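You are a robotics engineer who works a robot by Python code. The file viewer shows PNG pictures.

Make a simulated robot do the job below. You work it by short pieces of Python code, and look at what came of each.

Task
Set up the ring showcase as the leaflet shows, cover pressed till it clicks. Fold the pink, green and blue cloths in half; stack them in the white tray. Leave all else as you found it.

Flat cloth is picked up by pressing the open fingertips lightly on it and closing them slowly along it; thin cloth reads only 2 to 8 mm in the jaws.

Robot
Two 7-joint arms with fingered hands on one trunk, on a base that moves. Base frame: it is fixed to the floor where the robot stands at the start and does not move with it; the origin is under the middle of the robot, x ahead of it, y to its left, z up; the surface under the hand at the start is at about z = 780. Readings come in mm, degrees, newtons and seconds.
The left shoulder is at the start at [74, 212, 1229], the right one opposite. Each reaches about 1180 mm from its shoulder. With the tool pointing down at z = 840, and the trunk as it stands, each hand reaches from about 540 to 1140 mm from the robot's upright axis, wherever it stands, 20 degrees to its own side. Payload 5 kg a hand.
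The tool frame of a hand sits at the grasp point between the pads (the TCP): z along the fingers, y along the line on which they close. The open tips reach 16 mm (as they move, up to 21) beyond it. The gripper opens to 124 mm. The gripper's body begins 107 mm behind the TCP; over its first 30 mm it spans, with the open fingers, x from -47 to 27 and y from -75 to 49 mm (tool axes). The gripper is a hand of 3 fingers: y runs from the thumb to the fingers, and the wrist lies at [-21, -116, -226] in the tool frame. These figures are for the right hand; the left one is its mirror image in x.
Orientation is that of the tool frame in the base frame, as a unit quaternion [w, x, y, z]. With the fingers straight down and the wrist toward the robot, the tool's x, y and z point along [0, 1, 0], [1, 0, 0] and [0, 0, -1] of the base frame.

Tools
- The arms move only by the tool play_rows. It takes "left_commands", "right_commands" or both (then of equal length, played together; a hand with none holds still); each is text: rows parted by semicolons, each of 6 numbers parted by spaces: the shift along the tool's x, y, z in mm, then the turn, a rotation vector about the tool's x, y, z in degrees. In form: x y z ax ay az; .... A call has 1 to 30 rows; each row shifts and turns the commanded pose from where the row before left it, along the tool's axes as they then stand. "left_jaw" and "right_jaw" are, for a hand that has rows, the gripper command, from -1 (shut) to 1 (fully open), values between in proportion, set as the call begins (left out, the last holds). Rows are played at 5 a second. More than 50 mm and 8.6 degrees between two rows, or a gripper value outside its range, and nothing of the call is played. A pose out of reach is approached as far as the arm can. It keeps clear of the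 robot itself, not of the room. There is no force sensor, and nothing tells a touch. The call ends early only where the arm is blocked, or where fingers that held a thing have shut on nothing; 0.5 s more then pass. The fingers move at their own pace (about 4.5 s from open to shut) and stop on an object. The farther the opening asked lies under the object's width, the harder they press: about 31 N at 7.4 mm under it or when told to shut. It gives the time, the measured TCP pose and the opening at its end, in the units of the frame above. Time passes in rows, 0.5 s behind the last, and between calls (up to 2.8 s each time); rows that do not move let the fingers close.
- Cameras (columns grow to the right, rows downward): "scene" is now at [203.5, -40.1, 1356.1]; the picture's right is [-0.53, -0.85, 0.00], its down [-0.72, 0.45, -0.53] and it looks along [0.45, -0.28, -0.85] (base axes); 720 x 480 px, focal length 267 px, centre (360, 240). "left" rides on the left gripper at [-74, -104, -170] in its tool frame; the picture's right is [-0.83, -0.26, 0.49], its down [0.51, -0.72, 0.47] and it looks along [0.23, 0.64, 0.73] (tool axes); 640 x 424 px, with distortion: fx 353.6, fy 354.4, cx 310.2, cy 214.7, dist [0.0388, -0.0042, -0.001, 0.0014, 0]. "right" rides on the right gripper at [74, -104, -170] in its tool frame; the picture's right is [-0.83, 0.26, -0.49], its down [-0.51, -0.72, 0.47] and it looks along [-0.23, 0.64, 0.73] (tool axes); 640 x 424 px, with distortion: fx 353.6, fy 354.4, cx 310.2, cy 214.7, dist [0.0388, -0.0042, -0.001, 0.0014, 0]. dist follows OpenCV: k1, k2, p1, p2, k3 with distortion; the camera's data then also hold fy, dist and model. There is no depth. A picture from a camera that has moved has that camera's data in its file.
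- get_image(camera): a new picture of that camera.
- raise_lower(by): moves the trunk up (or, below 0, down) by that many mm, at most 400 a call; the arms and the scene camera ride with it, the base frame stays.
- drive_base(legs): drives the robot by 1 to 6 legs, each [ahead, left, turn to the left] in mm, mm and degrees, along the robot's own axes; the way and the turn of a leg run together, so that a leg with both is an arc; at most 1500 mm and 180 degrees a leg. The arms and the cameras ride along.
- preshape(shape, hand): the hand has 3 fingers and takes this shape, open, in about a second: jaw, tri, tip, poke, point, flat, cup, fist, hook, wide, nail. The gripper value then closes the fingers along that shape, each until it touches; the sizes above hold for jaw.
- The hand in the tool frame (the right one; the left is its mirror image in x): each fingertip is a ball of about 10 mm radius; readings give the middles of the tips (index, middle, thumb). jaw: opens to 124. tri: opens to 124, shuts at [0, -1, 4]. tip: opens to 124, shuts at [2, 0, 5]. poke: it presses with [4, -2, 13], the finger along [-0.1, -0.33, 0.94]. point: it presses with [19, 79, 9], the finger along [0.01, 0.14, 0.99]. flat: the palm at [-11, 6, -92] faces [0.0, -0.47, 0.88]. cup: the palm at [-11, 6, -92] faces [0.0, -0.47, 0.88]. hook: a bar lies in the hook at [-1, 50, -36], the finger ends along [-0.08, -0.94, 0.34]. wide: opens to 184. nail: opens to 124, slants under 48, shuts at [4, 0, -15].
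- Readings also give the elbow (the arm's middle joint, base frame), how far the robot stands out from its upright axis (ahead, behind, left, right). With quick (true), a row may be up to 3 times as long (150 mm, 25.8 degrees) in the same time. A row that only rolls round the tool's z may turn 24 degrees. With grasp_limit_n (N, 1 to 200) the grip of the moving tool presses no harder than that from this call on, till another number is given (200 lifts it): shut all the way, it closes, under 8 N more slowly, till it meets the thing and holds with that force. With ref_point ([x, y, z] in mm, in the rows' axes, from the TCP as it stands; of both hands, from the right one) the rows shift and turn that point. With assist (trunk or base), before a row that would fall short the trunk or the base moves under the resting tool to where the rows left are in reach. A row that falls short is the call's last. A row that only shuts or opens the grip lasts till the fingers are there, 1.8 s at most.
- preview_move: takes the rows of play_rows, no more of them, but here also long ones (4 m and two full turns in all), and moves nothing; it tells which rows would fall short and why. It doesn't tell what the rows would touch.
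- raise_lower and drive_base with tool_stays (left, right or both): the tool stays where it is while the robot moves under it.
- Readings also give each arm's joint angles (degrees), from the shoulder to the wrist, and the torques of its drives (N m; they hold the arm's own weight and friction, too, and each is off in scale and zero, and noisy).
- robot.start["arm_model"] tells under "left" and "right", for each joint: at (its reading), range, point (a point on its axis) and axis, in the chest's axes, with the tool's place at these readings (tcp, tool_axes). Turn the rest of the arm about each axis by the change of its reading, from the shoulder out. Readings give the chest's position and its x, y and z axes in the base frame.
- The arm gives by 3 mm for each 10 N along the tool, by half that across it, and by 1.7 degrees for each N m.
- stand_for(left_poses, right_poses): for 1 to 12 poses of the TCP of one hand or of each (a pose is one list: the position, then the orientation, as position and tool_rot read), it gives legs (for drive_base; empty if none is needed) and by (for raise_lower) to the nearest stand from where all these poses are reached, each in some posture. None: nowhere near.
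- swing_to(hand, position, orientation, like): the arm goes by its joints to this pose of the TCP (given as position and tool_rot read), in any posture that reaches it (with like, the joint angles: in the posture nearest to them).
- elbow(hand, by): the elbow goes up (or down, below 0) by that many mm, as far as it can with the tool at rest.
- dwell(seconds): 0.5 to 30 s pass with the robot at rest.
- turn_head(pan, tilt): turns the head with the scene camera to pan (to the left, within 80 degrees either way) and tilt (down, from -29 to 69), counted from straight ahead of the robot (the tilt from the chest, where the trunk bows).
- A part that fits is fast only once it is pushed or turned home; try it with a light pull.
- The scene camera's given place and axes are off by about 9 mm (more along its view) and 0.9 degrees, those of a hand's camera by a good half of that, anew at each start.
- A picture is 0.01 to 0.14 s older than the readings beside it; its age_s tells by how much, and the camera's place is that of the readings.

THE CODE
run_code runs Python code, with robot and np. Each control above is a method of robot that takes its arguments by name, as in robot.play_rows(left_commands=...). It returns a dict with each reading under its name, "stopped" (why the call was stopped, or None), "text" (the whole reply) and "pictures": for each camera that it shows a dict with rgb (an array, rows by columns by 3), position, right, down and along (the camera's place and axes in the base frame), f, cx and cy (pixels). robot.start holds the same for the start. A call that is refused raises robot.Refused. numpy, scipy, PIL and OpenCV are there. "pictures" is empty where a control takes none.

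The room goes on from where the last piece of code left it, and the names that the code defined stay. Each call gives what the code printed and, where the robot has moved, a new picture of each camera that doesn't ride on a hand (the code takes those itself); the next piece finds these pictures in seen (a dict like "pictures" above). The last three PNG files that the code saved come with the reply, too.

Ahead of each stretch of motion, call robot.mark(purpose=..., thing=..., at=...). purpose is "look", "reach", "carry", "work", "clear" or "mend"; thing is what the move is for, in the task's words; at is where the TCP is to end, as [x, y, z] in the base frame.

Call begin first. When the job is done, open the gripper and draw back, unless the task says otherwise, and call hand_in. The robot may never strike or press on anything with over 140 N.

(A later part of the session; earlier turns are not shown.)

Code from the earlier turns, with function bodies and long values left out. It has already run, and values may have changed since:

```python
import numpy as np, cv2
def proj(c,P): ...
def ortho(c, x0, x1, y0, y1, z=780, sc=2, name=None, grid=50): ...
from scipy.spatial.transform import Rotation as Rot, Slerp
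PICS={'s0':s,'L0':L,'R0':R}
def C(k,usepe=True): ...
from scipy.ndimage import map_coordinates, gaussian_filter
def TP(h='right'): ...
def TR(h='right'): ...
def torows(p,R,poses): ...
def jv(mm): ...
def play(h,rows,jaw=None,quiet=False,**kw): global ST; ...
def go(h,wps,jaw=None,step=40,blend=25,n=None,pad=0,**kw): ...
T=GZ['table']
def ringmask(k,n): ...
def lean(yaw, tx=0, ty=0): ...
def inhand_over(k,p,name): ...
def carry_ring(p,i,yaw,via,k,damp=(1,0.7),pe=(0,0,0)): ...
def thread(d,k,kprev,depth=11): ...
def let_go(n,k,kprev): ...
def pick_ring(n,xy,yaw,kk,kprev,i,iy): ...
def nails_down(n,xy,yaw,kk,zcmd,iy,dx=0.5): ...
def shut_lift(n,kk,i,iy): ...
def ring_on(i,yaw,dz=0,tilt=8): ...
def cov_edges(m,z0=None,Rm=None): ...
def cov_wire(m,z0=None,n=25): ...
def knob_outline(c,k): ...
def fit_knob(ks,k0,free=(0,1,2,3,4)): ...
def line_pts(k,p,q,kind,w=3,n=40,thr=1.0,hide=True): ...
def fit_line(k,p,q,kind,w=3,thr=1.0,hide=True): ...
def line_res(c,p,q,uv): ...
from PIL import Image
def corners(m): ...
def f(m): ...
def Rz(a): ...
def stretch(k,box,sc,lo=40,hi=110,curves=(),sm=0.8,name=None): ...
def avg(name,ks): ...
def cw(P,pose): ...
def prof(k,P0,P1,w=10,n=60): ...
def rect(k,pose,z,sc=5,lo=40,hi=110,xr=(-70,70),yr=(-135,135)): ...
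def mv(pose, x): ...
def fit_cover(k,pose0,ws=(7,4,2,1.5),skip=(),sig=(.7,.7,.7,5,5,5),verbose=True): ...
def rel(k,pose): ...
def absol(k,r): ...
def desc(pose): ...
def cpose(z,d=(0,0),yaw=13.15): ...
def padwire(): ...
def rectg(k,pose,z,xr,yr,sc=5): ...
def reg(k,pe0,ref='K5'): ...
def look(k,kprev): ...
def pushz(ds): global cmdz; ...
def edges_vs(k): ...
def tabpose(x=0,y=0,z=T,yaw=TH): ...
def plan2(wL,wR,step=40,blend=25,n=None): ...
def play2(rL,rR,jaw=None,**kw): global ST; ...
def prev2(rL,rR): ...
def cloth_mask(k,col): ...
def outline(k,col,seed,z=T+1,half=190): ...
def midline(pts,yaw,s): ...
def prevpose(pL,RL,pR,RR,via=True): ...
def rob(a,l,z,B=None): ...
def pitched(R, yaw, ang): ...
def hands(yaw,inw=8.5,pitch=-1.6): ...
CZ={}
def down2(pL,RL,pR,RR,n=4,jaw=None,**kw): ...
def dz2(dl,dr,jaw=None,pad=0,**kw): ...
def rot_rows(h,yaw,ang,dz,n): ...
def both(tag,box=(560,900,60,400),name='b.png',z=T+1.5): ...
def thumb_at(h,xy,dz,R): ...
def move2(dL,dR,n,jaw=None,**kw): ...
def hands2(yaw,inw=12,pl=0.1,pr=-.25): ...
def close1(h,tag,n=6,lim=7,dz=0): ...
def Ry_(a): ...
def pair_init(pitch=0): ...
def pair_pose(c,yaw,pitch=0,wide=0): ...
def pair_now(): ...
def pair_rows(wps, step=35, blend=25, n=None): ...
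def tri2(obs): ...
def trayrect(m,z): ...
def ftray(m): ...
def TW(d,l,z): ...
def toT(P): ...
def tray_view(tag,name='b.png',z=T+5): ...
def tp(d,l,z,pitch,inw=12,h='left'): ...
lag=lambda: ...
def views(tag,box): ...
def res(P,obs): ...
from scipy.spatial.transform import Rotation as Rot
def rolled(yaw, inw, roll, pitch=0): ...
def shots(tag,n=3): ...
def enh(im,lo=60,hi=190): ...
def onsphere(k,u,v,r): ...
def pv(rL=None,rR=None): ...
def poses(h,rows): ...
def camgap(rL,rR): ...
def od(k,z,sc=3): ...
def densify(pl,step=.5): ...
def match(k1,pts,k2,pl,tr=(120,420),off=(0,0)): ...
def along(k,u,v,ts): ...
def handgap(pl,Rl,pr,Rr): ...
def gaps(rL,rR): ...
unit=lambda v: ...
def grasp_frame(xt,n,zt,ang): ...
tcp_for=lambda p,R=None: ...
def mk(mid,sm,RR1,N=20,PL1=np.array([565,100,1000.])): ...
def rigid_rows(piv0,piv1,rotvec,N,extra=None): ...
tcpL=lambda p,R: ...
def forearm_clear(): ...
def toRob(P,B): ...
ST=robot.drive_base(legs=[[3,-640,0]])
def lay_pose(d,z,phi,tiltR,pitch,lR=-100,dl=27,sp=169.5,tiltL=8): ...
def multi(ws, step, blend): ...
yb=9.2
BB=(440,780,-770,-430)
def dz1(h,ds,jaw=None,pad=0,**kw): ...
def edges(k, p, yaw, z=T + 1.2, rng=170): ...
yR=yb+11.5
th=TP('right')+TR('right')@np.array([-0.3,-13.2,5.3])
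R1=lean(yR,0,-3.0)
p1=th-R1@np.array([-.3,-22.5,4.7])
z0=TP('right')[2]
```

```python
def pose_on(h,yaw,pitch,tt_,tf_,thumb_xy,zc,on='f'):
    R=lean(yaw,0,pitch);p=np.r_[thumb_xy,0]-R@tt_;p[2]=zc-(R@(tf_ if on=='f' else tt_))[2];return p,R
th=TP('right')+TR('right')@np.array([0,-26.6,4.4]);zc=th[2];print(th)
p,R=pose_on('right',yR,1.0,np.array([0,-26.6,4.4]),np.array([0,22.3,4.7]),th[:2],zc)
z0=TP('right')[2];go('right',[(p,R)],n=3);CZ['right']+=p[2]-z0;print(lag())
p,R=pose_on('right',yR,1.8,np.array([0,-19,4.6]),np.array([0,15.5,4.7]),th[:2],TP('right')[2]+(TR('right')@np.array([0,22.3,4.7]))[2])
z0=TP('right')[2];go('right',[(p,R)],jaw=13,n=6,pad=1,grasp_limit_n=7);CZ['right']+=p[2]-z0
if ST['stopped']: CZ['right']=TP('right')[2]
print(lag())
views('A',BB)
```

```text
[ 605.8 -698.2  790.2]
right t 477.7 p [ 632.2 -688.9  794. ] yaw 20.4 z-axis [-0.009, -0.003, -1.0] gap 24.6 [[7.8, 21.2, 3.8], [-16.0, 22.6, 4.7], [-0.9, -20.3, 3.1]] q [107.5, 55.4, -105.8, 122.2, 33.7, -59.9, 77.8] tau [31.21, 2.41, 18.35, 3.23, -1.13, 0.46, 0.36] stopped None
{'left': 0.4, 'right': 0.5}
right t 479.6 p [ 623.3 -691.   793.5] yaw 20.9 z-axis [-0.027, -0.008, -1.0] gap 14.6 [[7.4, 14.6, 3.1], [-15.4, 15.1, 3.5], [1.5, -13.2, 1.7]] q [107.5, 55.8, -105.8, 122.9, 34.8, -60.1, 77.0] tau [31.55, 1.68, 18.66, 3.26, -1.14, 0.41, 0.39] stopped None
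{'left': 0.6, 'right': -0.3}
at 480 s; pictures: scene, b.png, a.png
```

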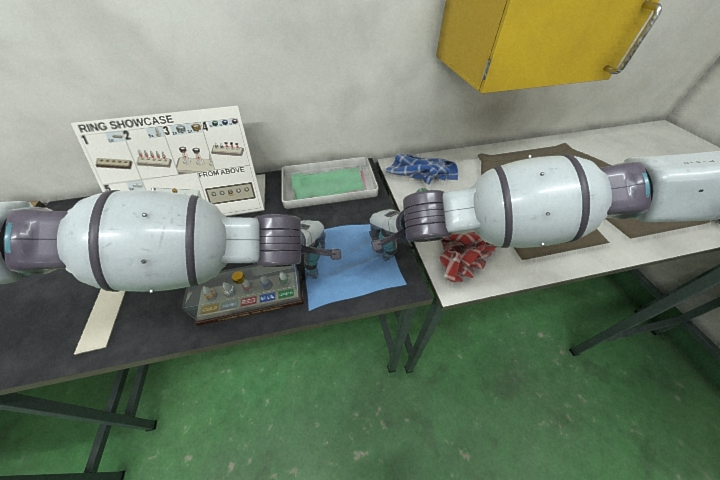

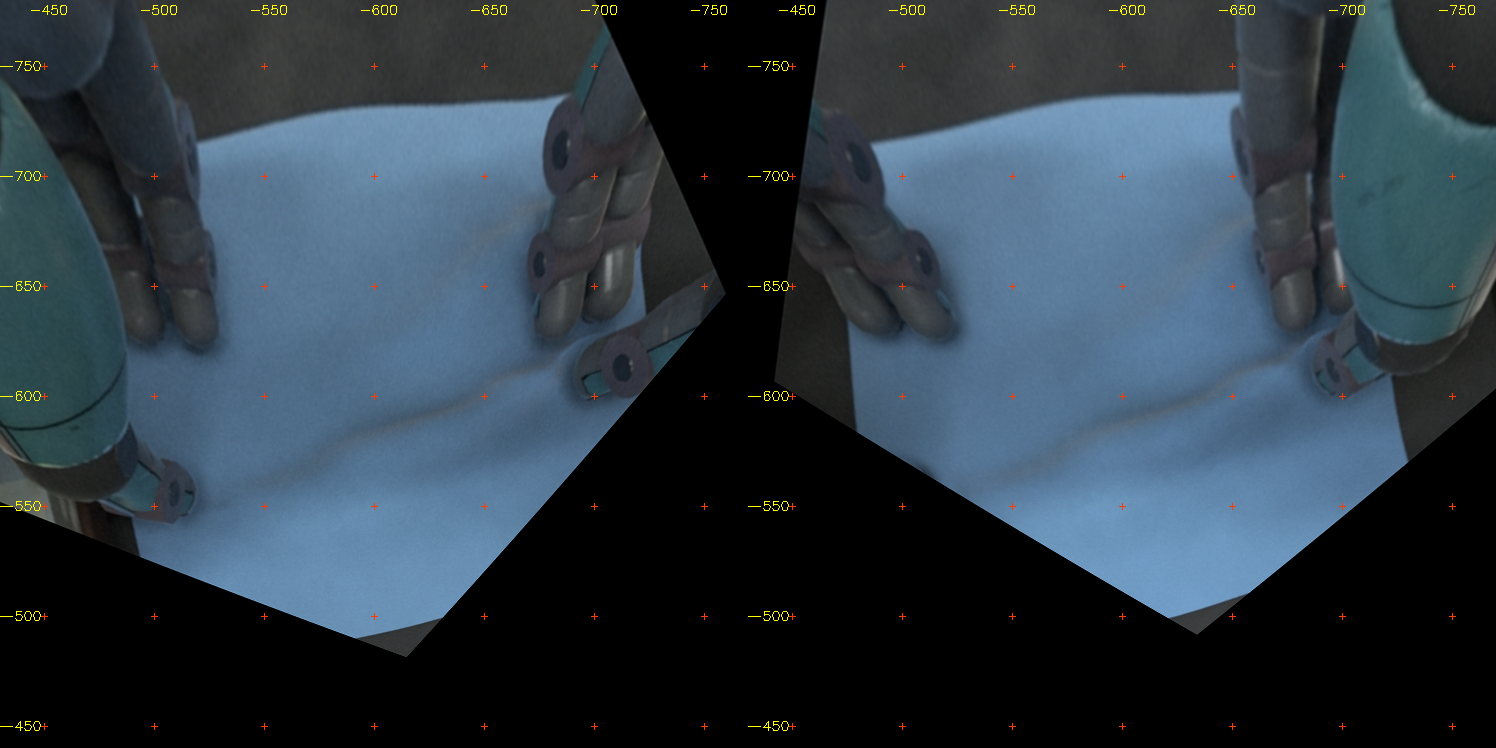

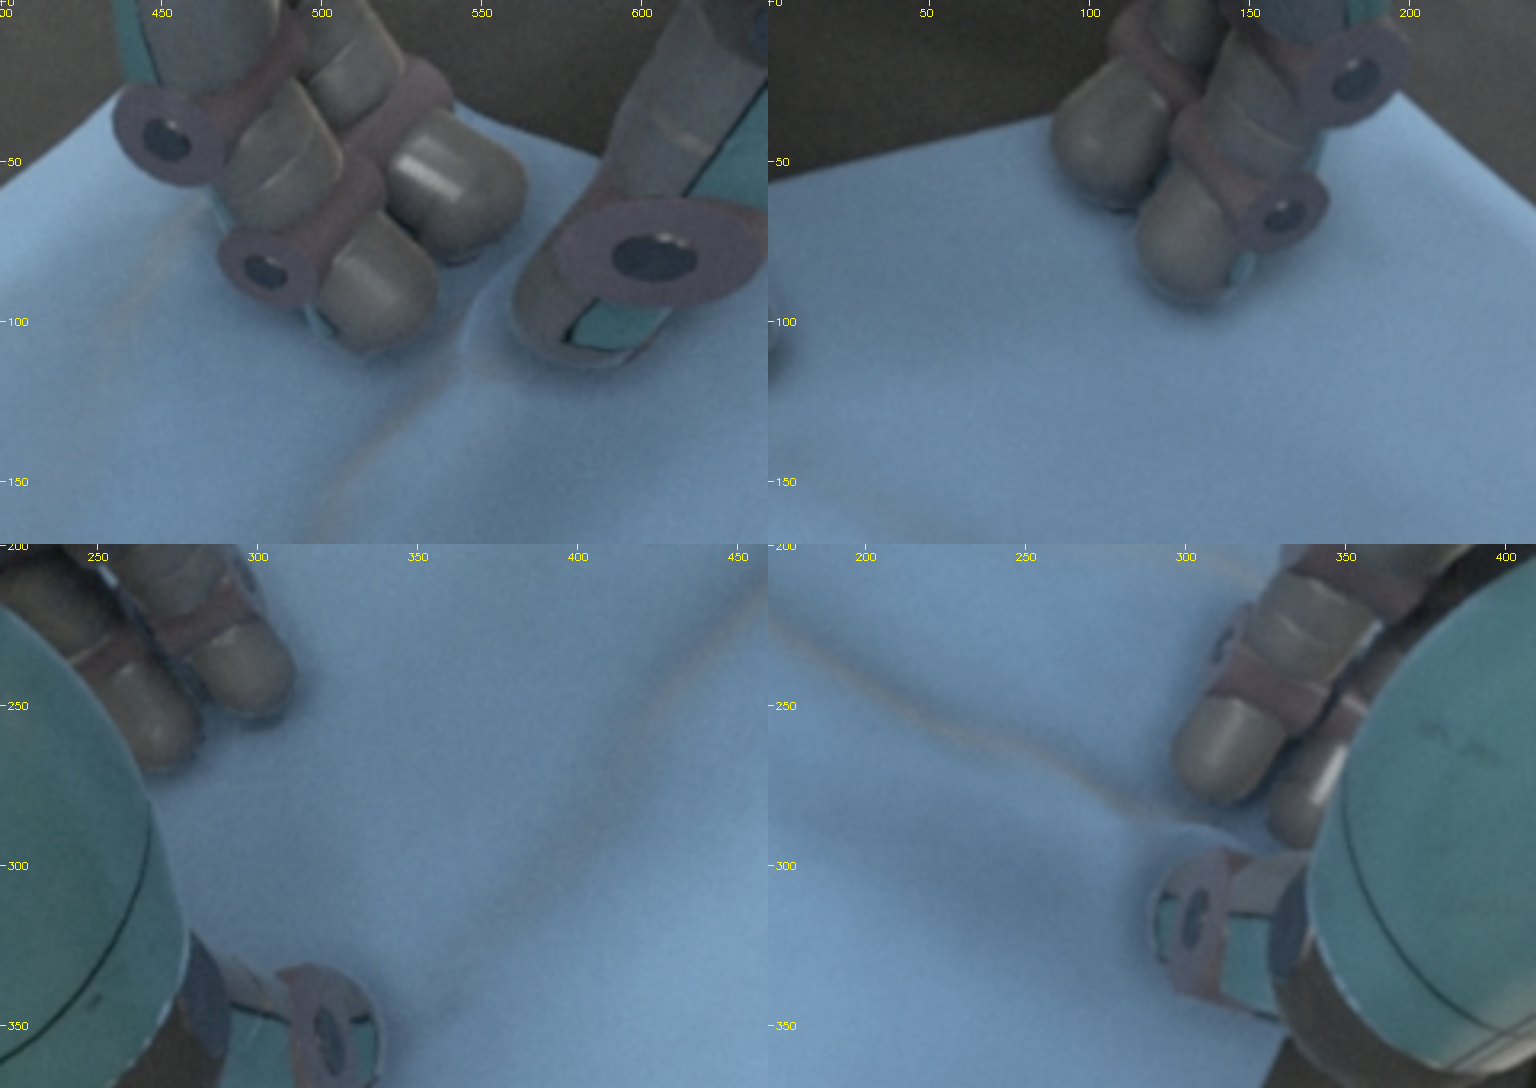

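```python
import inspect
views('b0',BB)
print(ST['left_fingertips'],ST['right_fingertips'],ST['left_position'],ST['right_position'],lag())
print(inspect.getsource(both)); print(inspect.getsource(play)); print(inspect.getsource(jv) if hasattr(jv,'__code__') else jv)
Image.fromarray(np.hstack([PICS['Lb0']['rgb'],PICS['Rb0']['rgb']])).save('c.png')
```

```text
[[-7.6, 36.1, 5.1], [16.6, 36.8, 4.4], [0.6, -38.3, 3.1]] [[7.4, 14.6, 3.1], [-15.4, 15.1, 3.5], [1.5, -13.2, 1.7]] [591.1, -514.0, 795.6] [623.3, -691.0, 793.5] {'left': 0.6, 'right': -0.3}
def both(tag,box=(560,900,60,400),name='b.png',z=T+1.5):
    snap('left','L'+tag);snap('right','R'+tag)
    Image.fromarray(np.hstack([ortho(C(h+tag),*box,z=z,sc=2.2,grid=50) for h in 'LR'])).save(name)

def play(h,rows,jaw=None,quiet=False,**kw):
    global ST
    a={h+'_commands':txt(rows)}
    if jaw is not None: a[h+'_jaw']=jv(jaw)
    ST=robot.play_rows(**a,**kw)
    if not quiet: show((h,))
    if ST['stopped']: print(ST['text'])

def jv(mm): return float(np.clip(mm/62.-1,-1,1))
at 480 s; pictures: b.png, a.png, c.png
```

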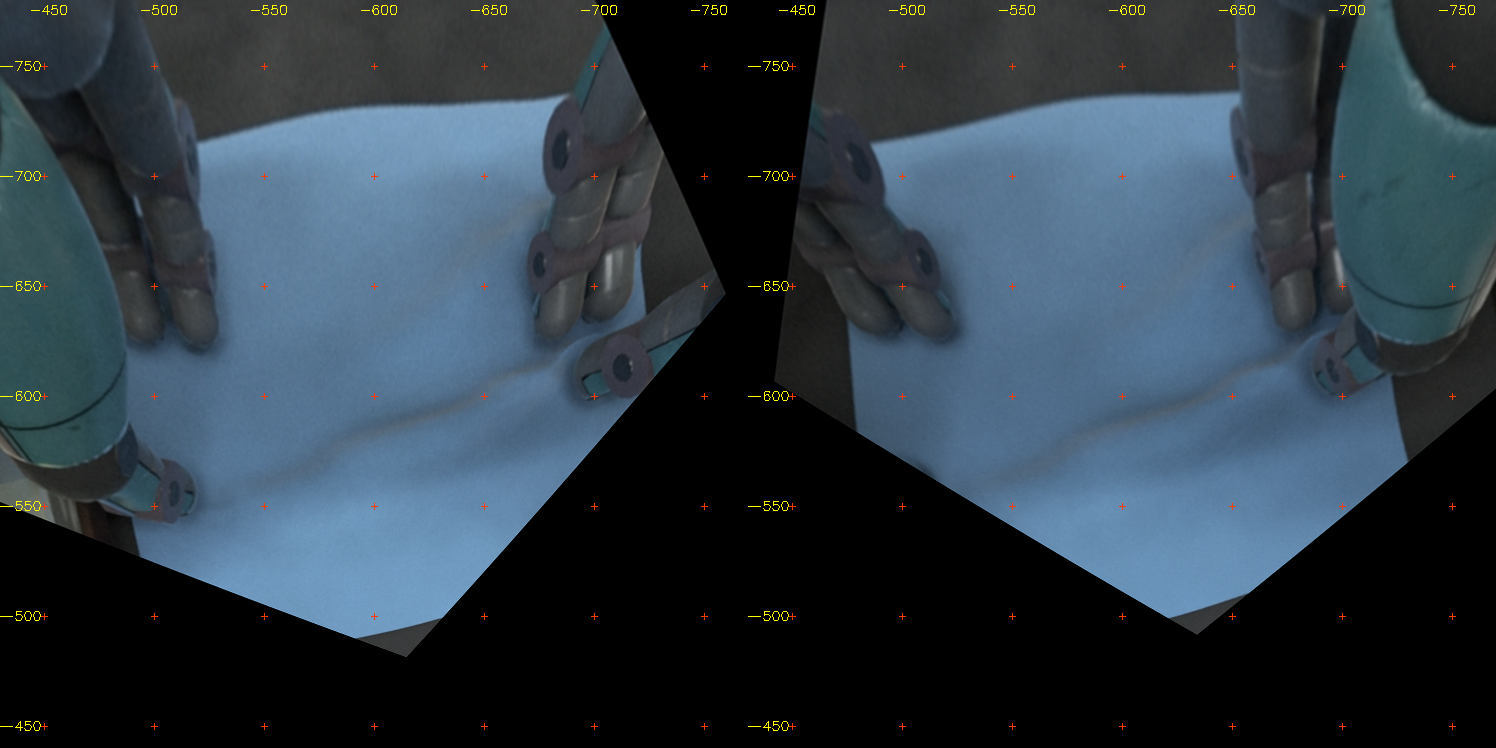

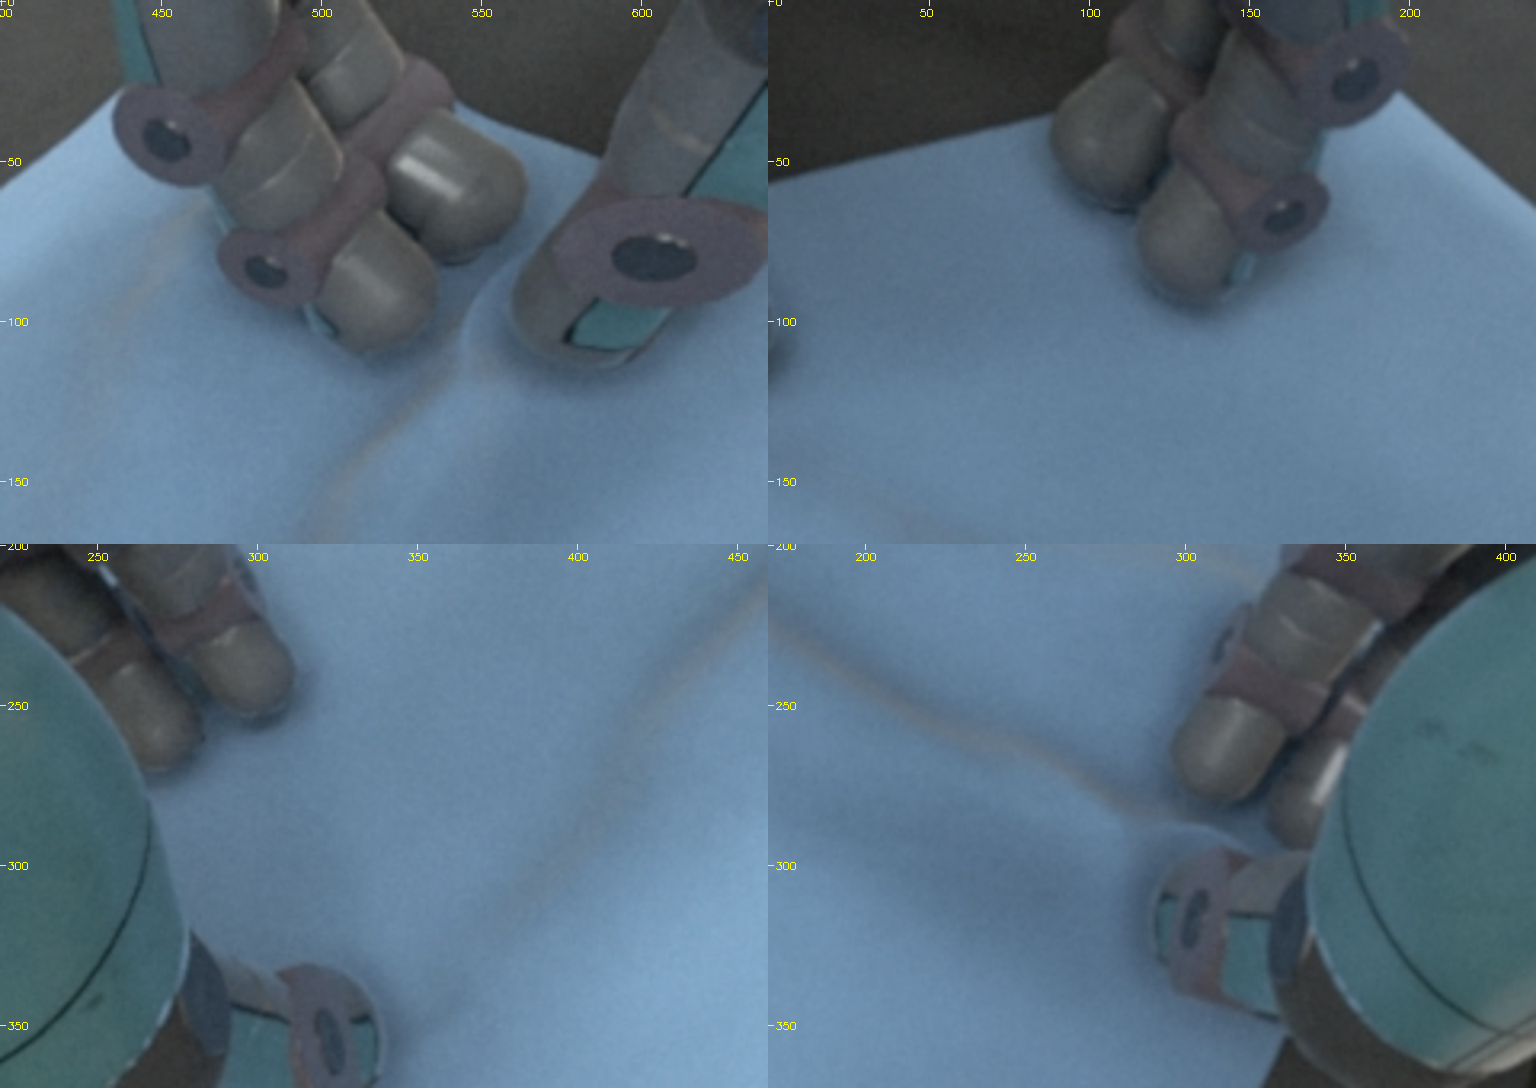

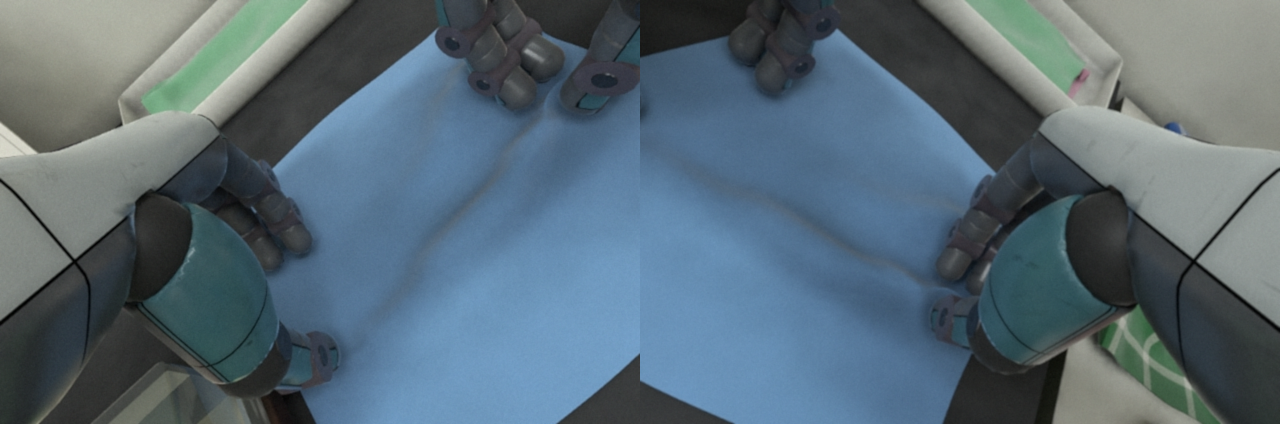

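```python
robot.mark(purpose='mend',thing='blue cloth',at=[633,-687,793])
fR=Rz(yR)@np.array([1,0,0.]);Rr=TR('right')
ds=[(1.5,1.0),(3,0.7),(3,0),(2.5,0),(1,-1.2),(0,-1.2),(0,-0.6)]
rows=[np.r_[Rr.T@(fR*a+np.array([0,0,b])),0,0,0] for a,b in ds]
play('right',rows,29,grasp_limit_n=7);CZ['right']+=sum(b for a,b in ds);print(lag(),CZ,ST['right_fingertips'])
views('b1',BB)
for h,k in (('right','Rb1'),):
    tp=[TP(h)+TR(h)@np.array(t) for t in ST[h+'_fingertips']];print(np.round(tp,1))
```

```text
right t 481.2 p [ 634.3 -686.7  794.4] yaw 20.9 z-axis [-0.023, -0.006, -1.0] gap 30.8 [[8.1, 24.0, 4.5], [-15.0, 24.9, 5.5], [0.1, -25.0, 2.7]] q [108.6, 54.9, -106.5, 121.4, 35.6, -59.2, 76.9] tau [30.12, 1.69, 16.72, 3.12, -0.79, 0.39, 0.33] stopped None
{'left': 0.6, 'right': 1.9} {'left': np.float64(795.0), 'right': np.float64(792.4619073541445)} [[8.1, 24.0, 4.5], [-15.0, 24.9, 5.5], [0.1, -25.0, 2.7]]
[[ 653.7 -670.6  789.4]
 [ 662.8 -691.9  788.3]
 [ 610.8 -695.5  792.3]]
at 481 s; pictures: scene, b.png, a.png
```

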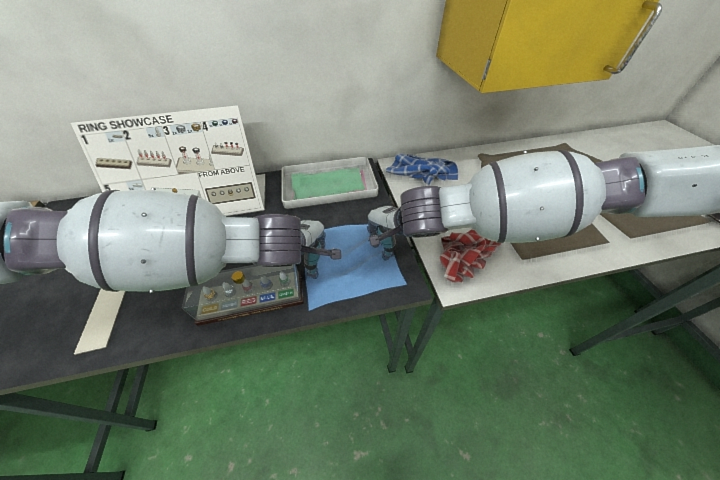

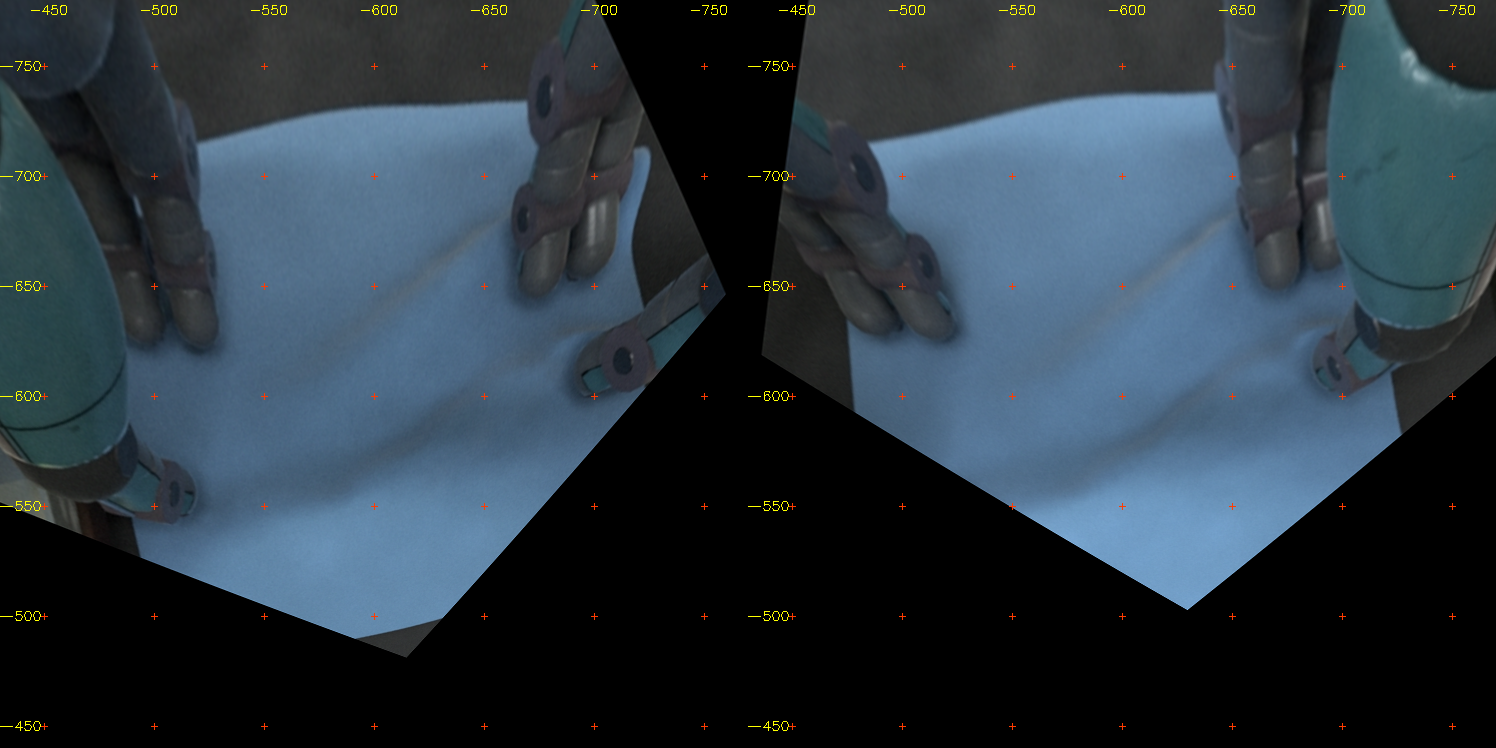

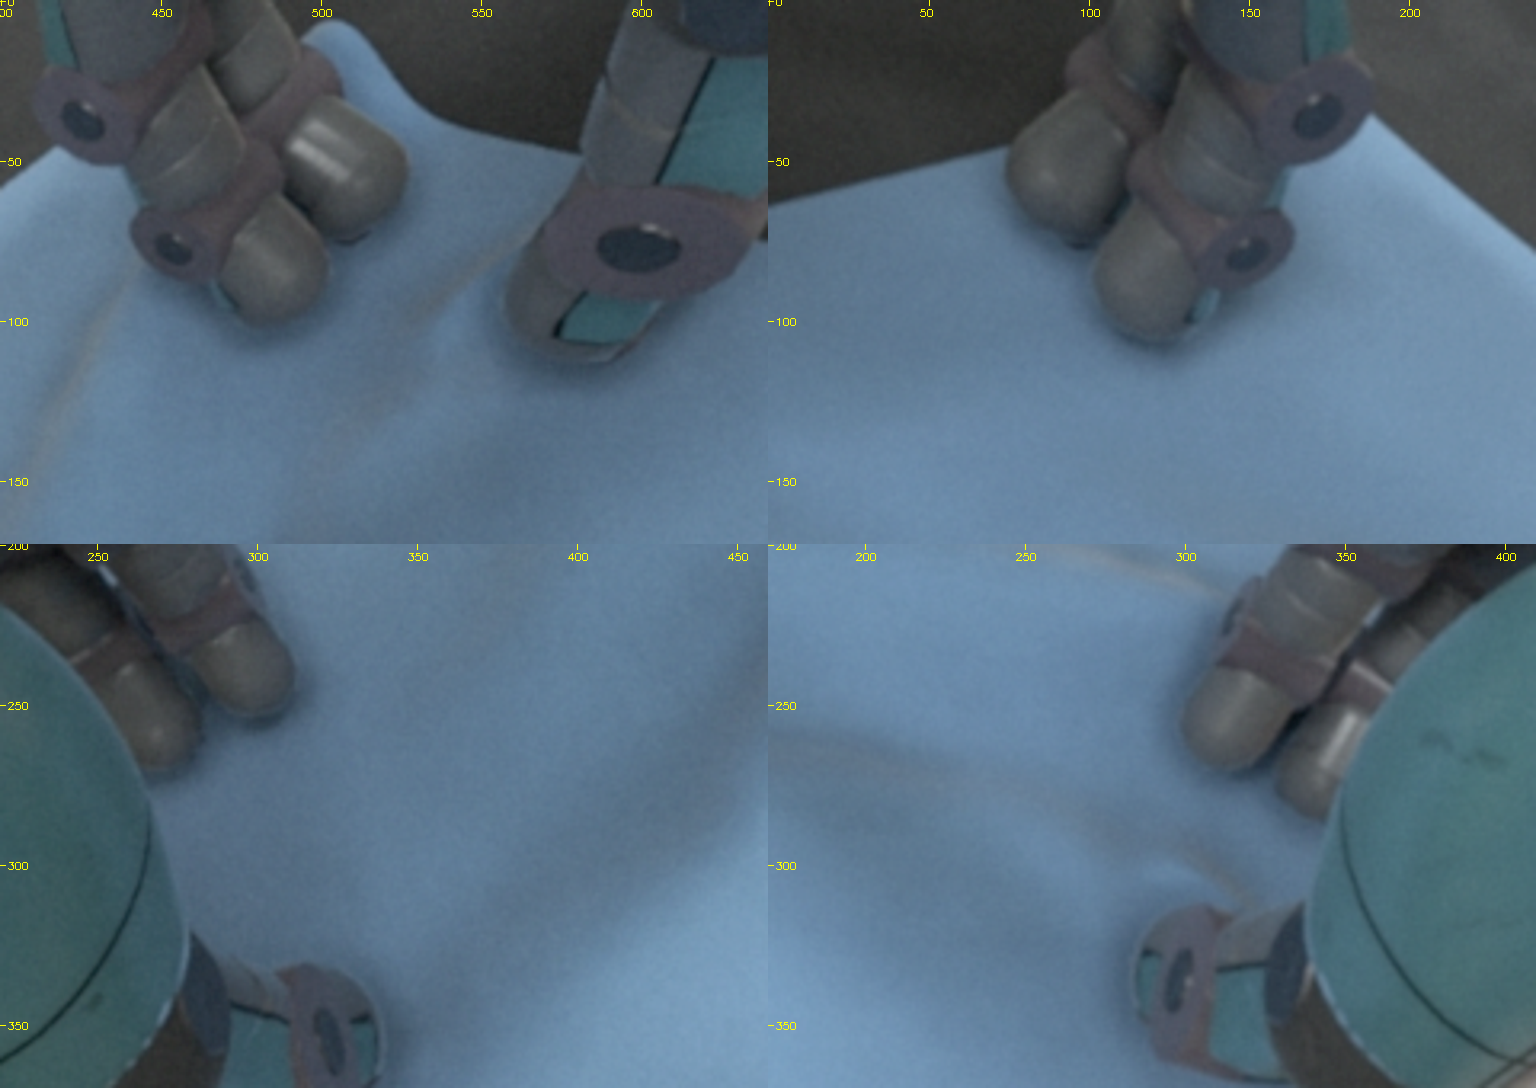

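```python
dz1('right',[4,5,3])
views('b2',BB)
print(ST['right_fingertips'])
for k in ('Rb2','Lb2','Sb2'):
    for p in ((622,-660),(615,-630),(606,-580),(600,-550)):
        try: print(k,p,edges(k,np.array(p),yb))
        except Exception as e: print(k,e)
```

```text
right t 482.3 p [ 634.3 -687.5  804.3] yaw 20.9 z-axis [-0.027, -0.008, -1.0] gap 30.8 [[8.1, 24.0, 4.5], [-15.0, 24.9, 5.5], [0.1, -25.0, 2.7]] q [109.3, 55.2, -106.0, 122.0, 36.9, -59.9, 76.1] tau [32.48, 1.7, 19.23, 3.21, -1.07, 0.36, 0.28] stopped None
{'left': 0.4, 'right': -0.2}
[[8.1, 24.0, 4.5], [-15.0, 24.9, 5.5], [0.1, -25.0, 2.7]]
Rb2 (622, -660) (np.float64(119.0), np.float64(-84.5))
Rb2 (615, -630) (np.float64(125.0), np.float64(-100.0))
Rb2 (606, -580) (np.float64(128.5), np.float64(-84.0))
Rb2 (600, -550) (np.float64(127.0), np.float64(-57.5))
Lb2 (622, -660) (np.float64(113.0), np.float64(-76.5))
Lb2 (615, -630) (np.float64(119.0), np.float64(-99.0))
Lb2 (606, -580) (np.float64(121.5), np.float64(-116.0))
Lb2 (600, -550) (np.float64(120.5), np.float64(-101.0))
Sb2 (622, -660) (np.float64(119.5), np.float64(-110.0))
Sb2 (615, -630) (np.float64(126.0), np.float64(-112.0))
Sb2 (606, -580) (np.float64(129.0), np.float64(-116.5))
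Sb2 (600, -550) (np.float64(127.0), np.float64(-116.5))
at 482 s; pictures: scene, b.png, a.png
```

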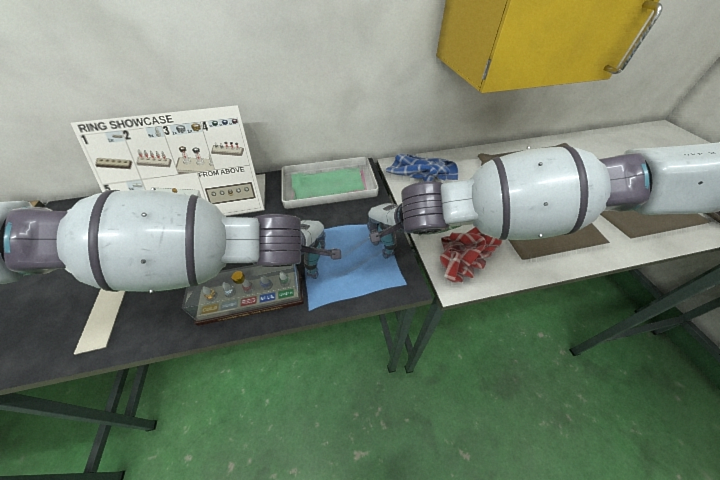

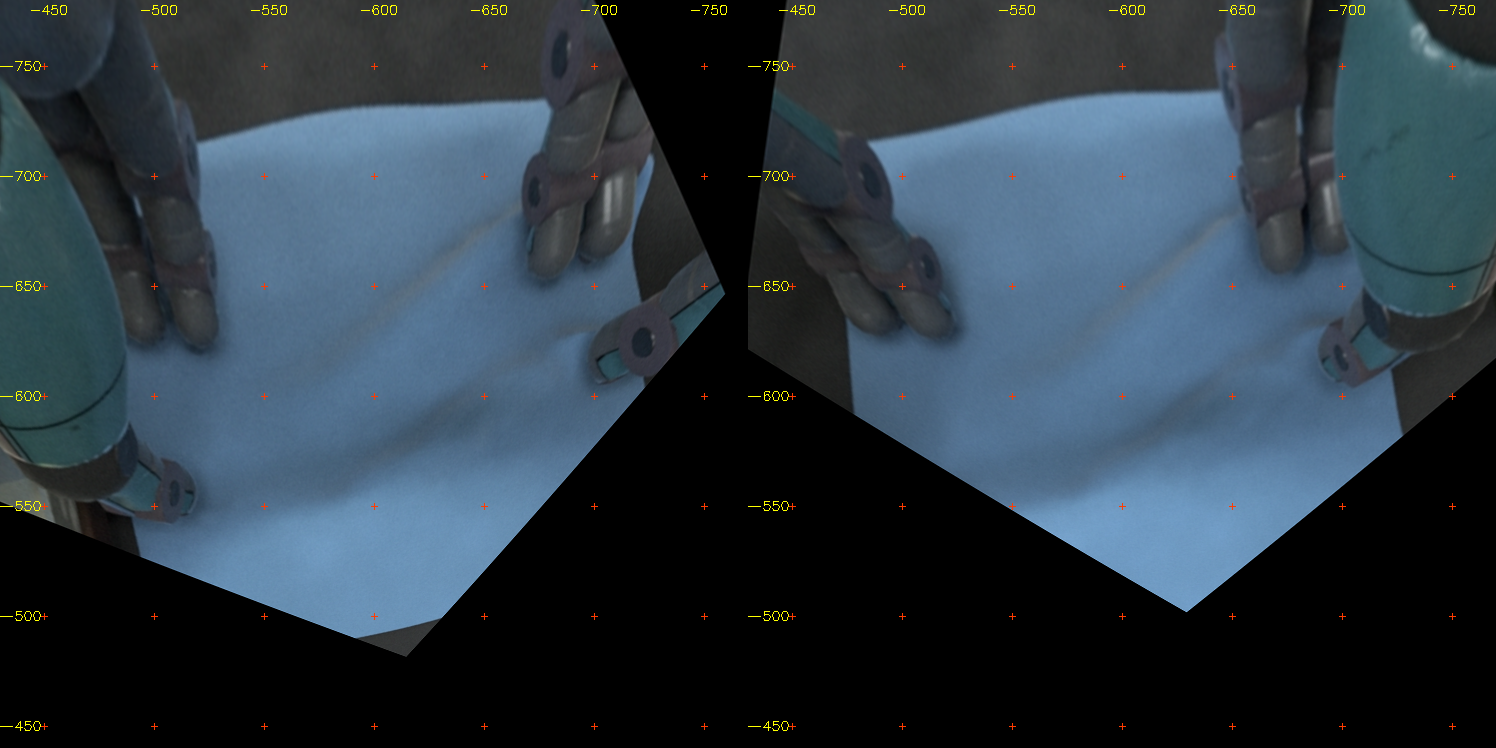

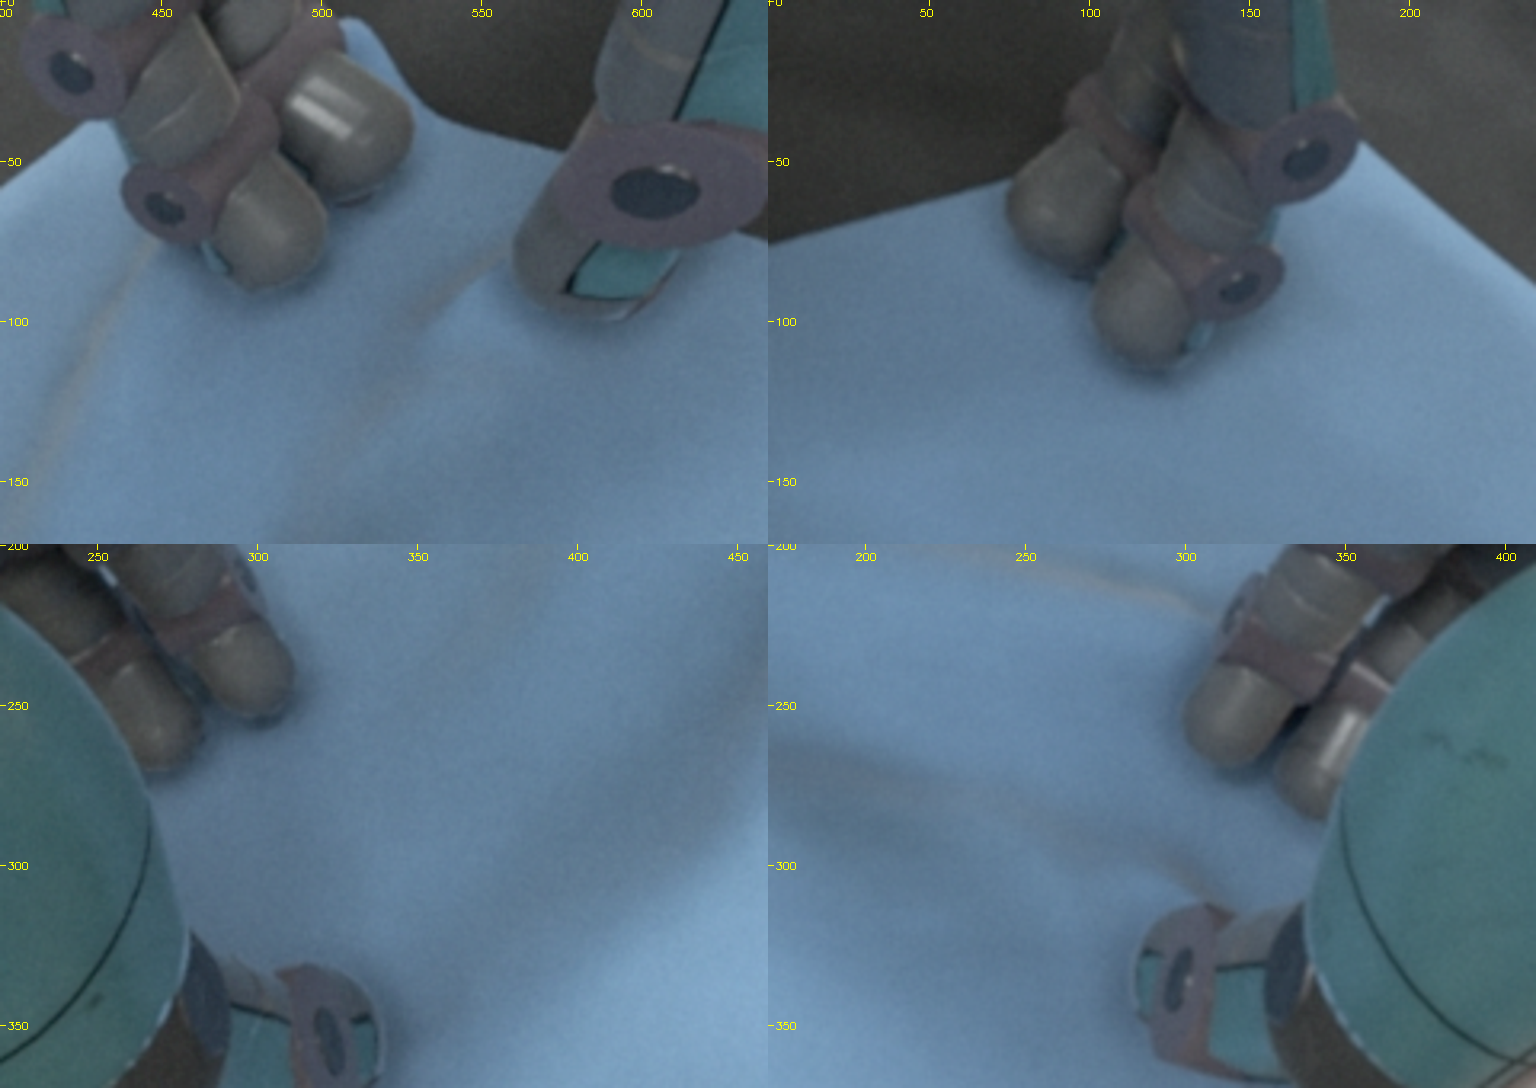

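```python
shots('b2',3)
ortho(C('Sb2'),440,780,-770,-430,z=T+1.5,sc=2.6,name='a.png')
for p in ((612,-696),(612,-685),(612,-675),(612,-660)):
    print(p,edges('Sb2',np.array(p),yb),edges('Ss',np.array(p),yb))
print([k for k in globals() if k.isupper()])
```

```text
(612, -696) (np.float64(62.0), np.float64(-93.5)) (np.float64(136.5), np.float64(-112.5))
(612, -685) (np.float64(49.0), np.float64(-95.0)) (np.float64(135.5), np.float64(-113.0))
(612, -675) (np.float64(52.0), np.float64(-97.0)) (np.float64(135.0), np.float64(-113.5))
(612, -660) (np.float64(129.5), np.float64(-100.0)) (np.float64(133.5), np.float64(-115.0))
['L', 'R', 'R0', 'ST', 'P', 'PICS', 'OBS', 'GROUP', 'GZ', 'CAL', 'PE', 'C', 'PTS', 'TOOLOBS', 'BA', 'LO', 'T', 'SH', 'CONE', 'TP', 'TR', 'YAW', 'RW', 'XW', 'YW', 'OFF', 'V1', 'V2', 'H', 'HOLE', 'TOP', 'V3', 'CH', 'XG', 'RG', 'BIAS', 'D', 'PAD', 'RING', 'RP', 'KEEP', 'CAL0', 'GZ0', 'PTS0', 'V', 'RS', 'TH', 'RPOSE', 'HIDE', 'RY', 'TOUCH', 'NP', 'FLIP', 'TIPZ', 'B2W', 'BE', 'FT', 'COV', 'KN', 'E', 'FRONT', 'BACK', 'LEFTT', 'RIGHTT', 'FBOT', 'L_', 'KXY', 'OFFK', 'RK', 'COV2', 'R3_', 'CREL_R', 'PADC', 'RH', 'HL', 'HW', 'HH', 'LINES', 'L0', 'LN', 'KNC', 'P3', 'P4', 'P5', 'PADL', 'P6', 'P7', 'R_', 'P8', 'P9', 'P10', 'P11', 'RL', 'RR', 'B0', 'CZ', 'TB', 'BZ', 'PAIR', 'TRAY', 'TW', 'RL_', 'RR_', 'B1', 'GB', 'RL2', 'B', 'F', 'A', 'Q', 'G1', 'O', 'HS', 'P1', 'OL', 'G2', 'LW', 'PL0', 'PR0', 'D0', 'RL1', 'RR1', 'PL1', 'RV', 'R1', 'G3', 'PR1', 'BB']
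at 482 s; pictures: a.png
```

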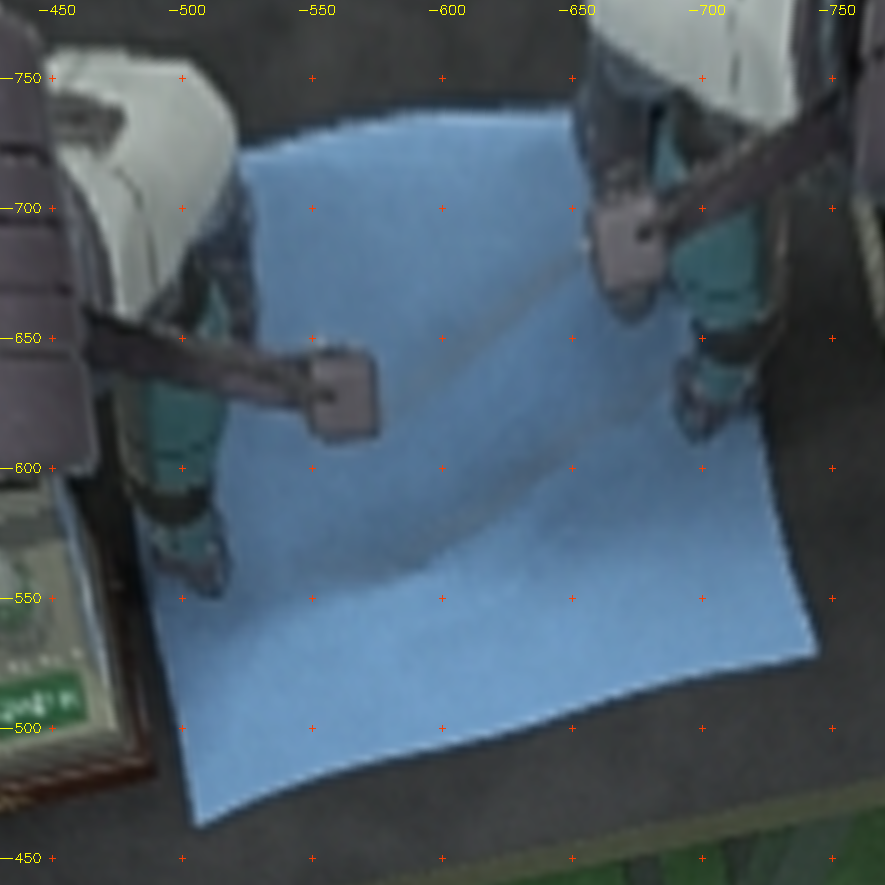

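```python
p1,R1_=pose_on('right',yR,1.5,np.array([0.4,-36,3.0]),np.array([-15.5,34.5,5.2]),np.array([603.5,-697.5]),788.3-2.0)
print(p1,TP('right'))
robot.mark(purpose='reach',thing='blue cloth',at=[float(v) for v in p1])
p0=TP('right');R0_=TR('right');sl=Slerp([0,1],Rot.from_matrix([R0_,R1_]))
zs=[p0[2]+1.5,p0[2]+2.5,p0[2]+2,p0[2]-1,p0[2]-5,p1[2]+4,p1[2]+2,p1[2]+0.8,p1[2]];fr=[.3,.6,.9,1,1,1,1,1,1]
ps=[(np.r_[(p0+(p1-p0)*f)[:2],z],sl(f).as_matrix()) for f,z in zip(fr,zs)]
play('right',torows(p0,R0_,ps),50,grasp_limit_n=7);CZ['right']+=p1[2]-p0[2];print(lag(),CZ)
print(np.round([TP('right')+TR('right')@np.array(t) for t in ST['right_fingertips']],1))
views('b3',BB)
for p in ((612,-696),(612,-660)): print(p,edges('Sb3',np.array(p),yb),edges('Rb3',np.array(p),yb),edges('Lb3',np.array(p),yb))
```

```text
[ 637.4 -685.1  792.4] [ 634.3 -687.5  804.3]
right t 484.3 p [ 638.  -684.8  794.2] yaw 20.9 z-axis [-0.022, -0.007, -1.0] gap 49.8 [[7.9, 34.6, 5.0], [-15.5, 34.6, 4.8], [-0.7, -35.9, 2.6]] q [108.1, 54.6, -105.7, 120.9, 35.6, -59.2, 76.4] tau [29.53, 1.7, 15.62, 2.95, -0.61, 0.27, 0.25] stopped None
{'left': 0.7, 'right': 1.6} {'left': np.float64(795.0), 'right': np.float64(792.563230160639)}
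[[ 667.4 -665.1  788.4]
 [ 675.7 -686.9  788.6]
 [ 604.7 -698.3  792.4]]
(612, -696) (np.float64(131.5), np.float64(-93.5)) (np.float64(60.0), np.float64(-43.5)) (np.float64(150.5), np.float64(-33.0))
(612, -660) (np.float64(130.0), np.float64(-100.5)) (np.float64(128.5), np.float64(-70.5)) (np.float64(123.0), np.float64(-68.0))
at 484 s; pictures: scene, b.png, a.png
```

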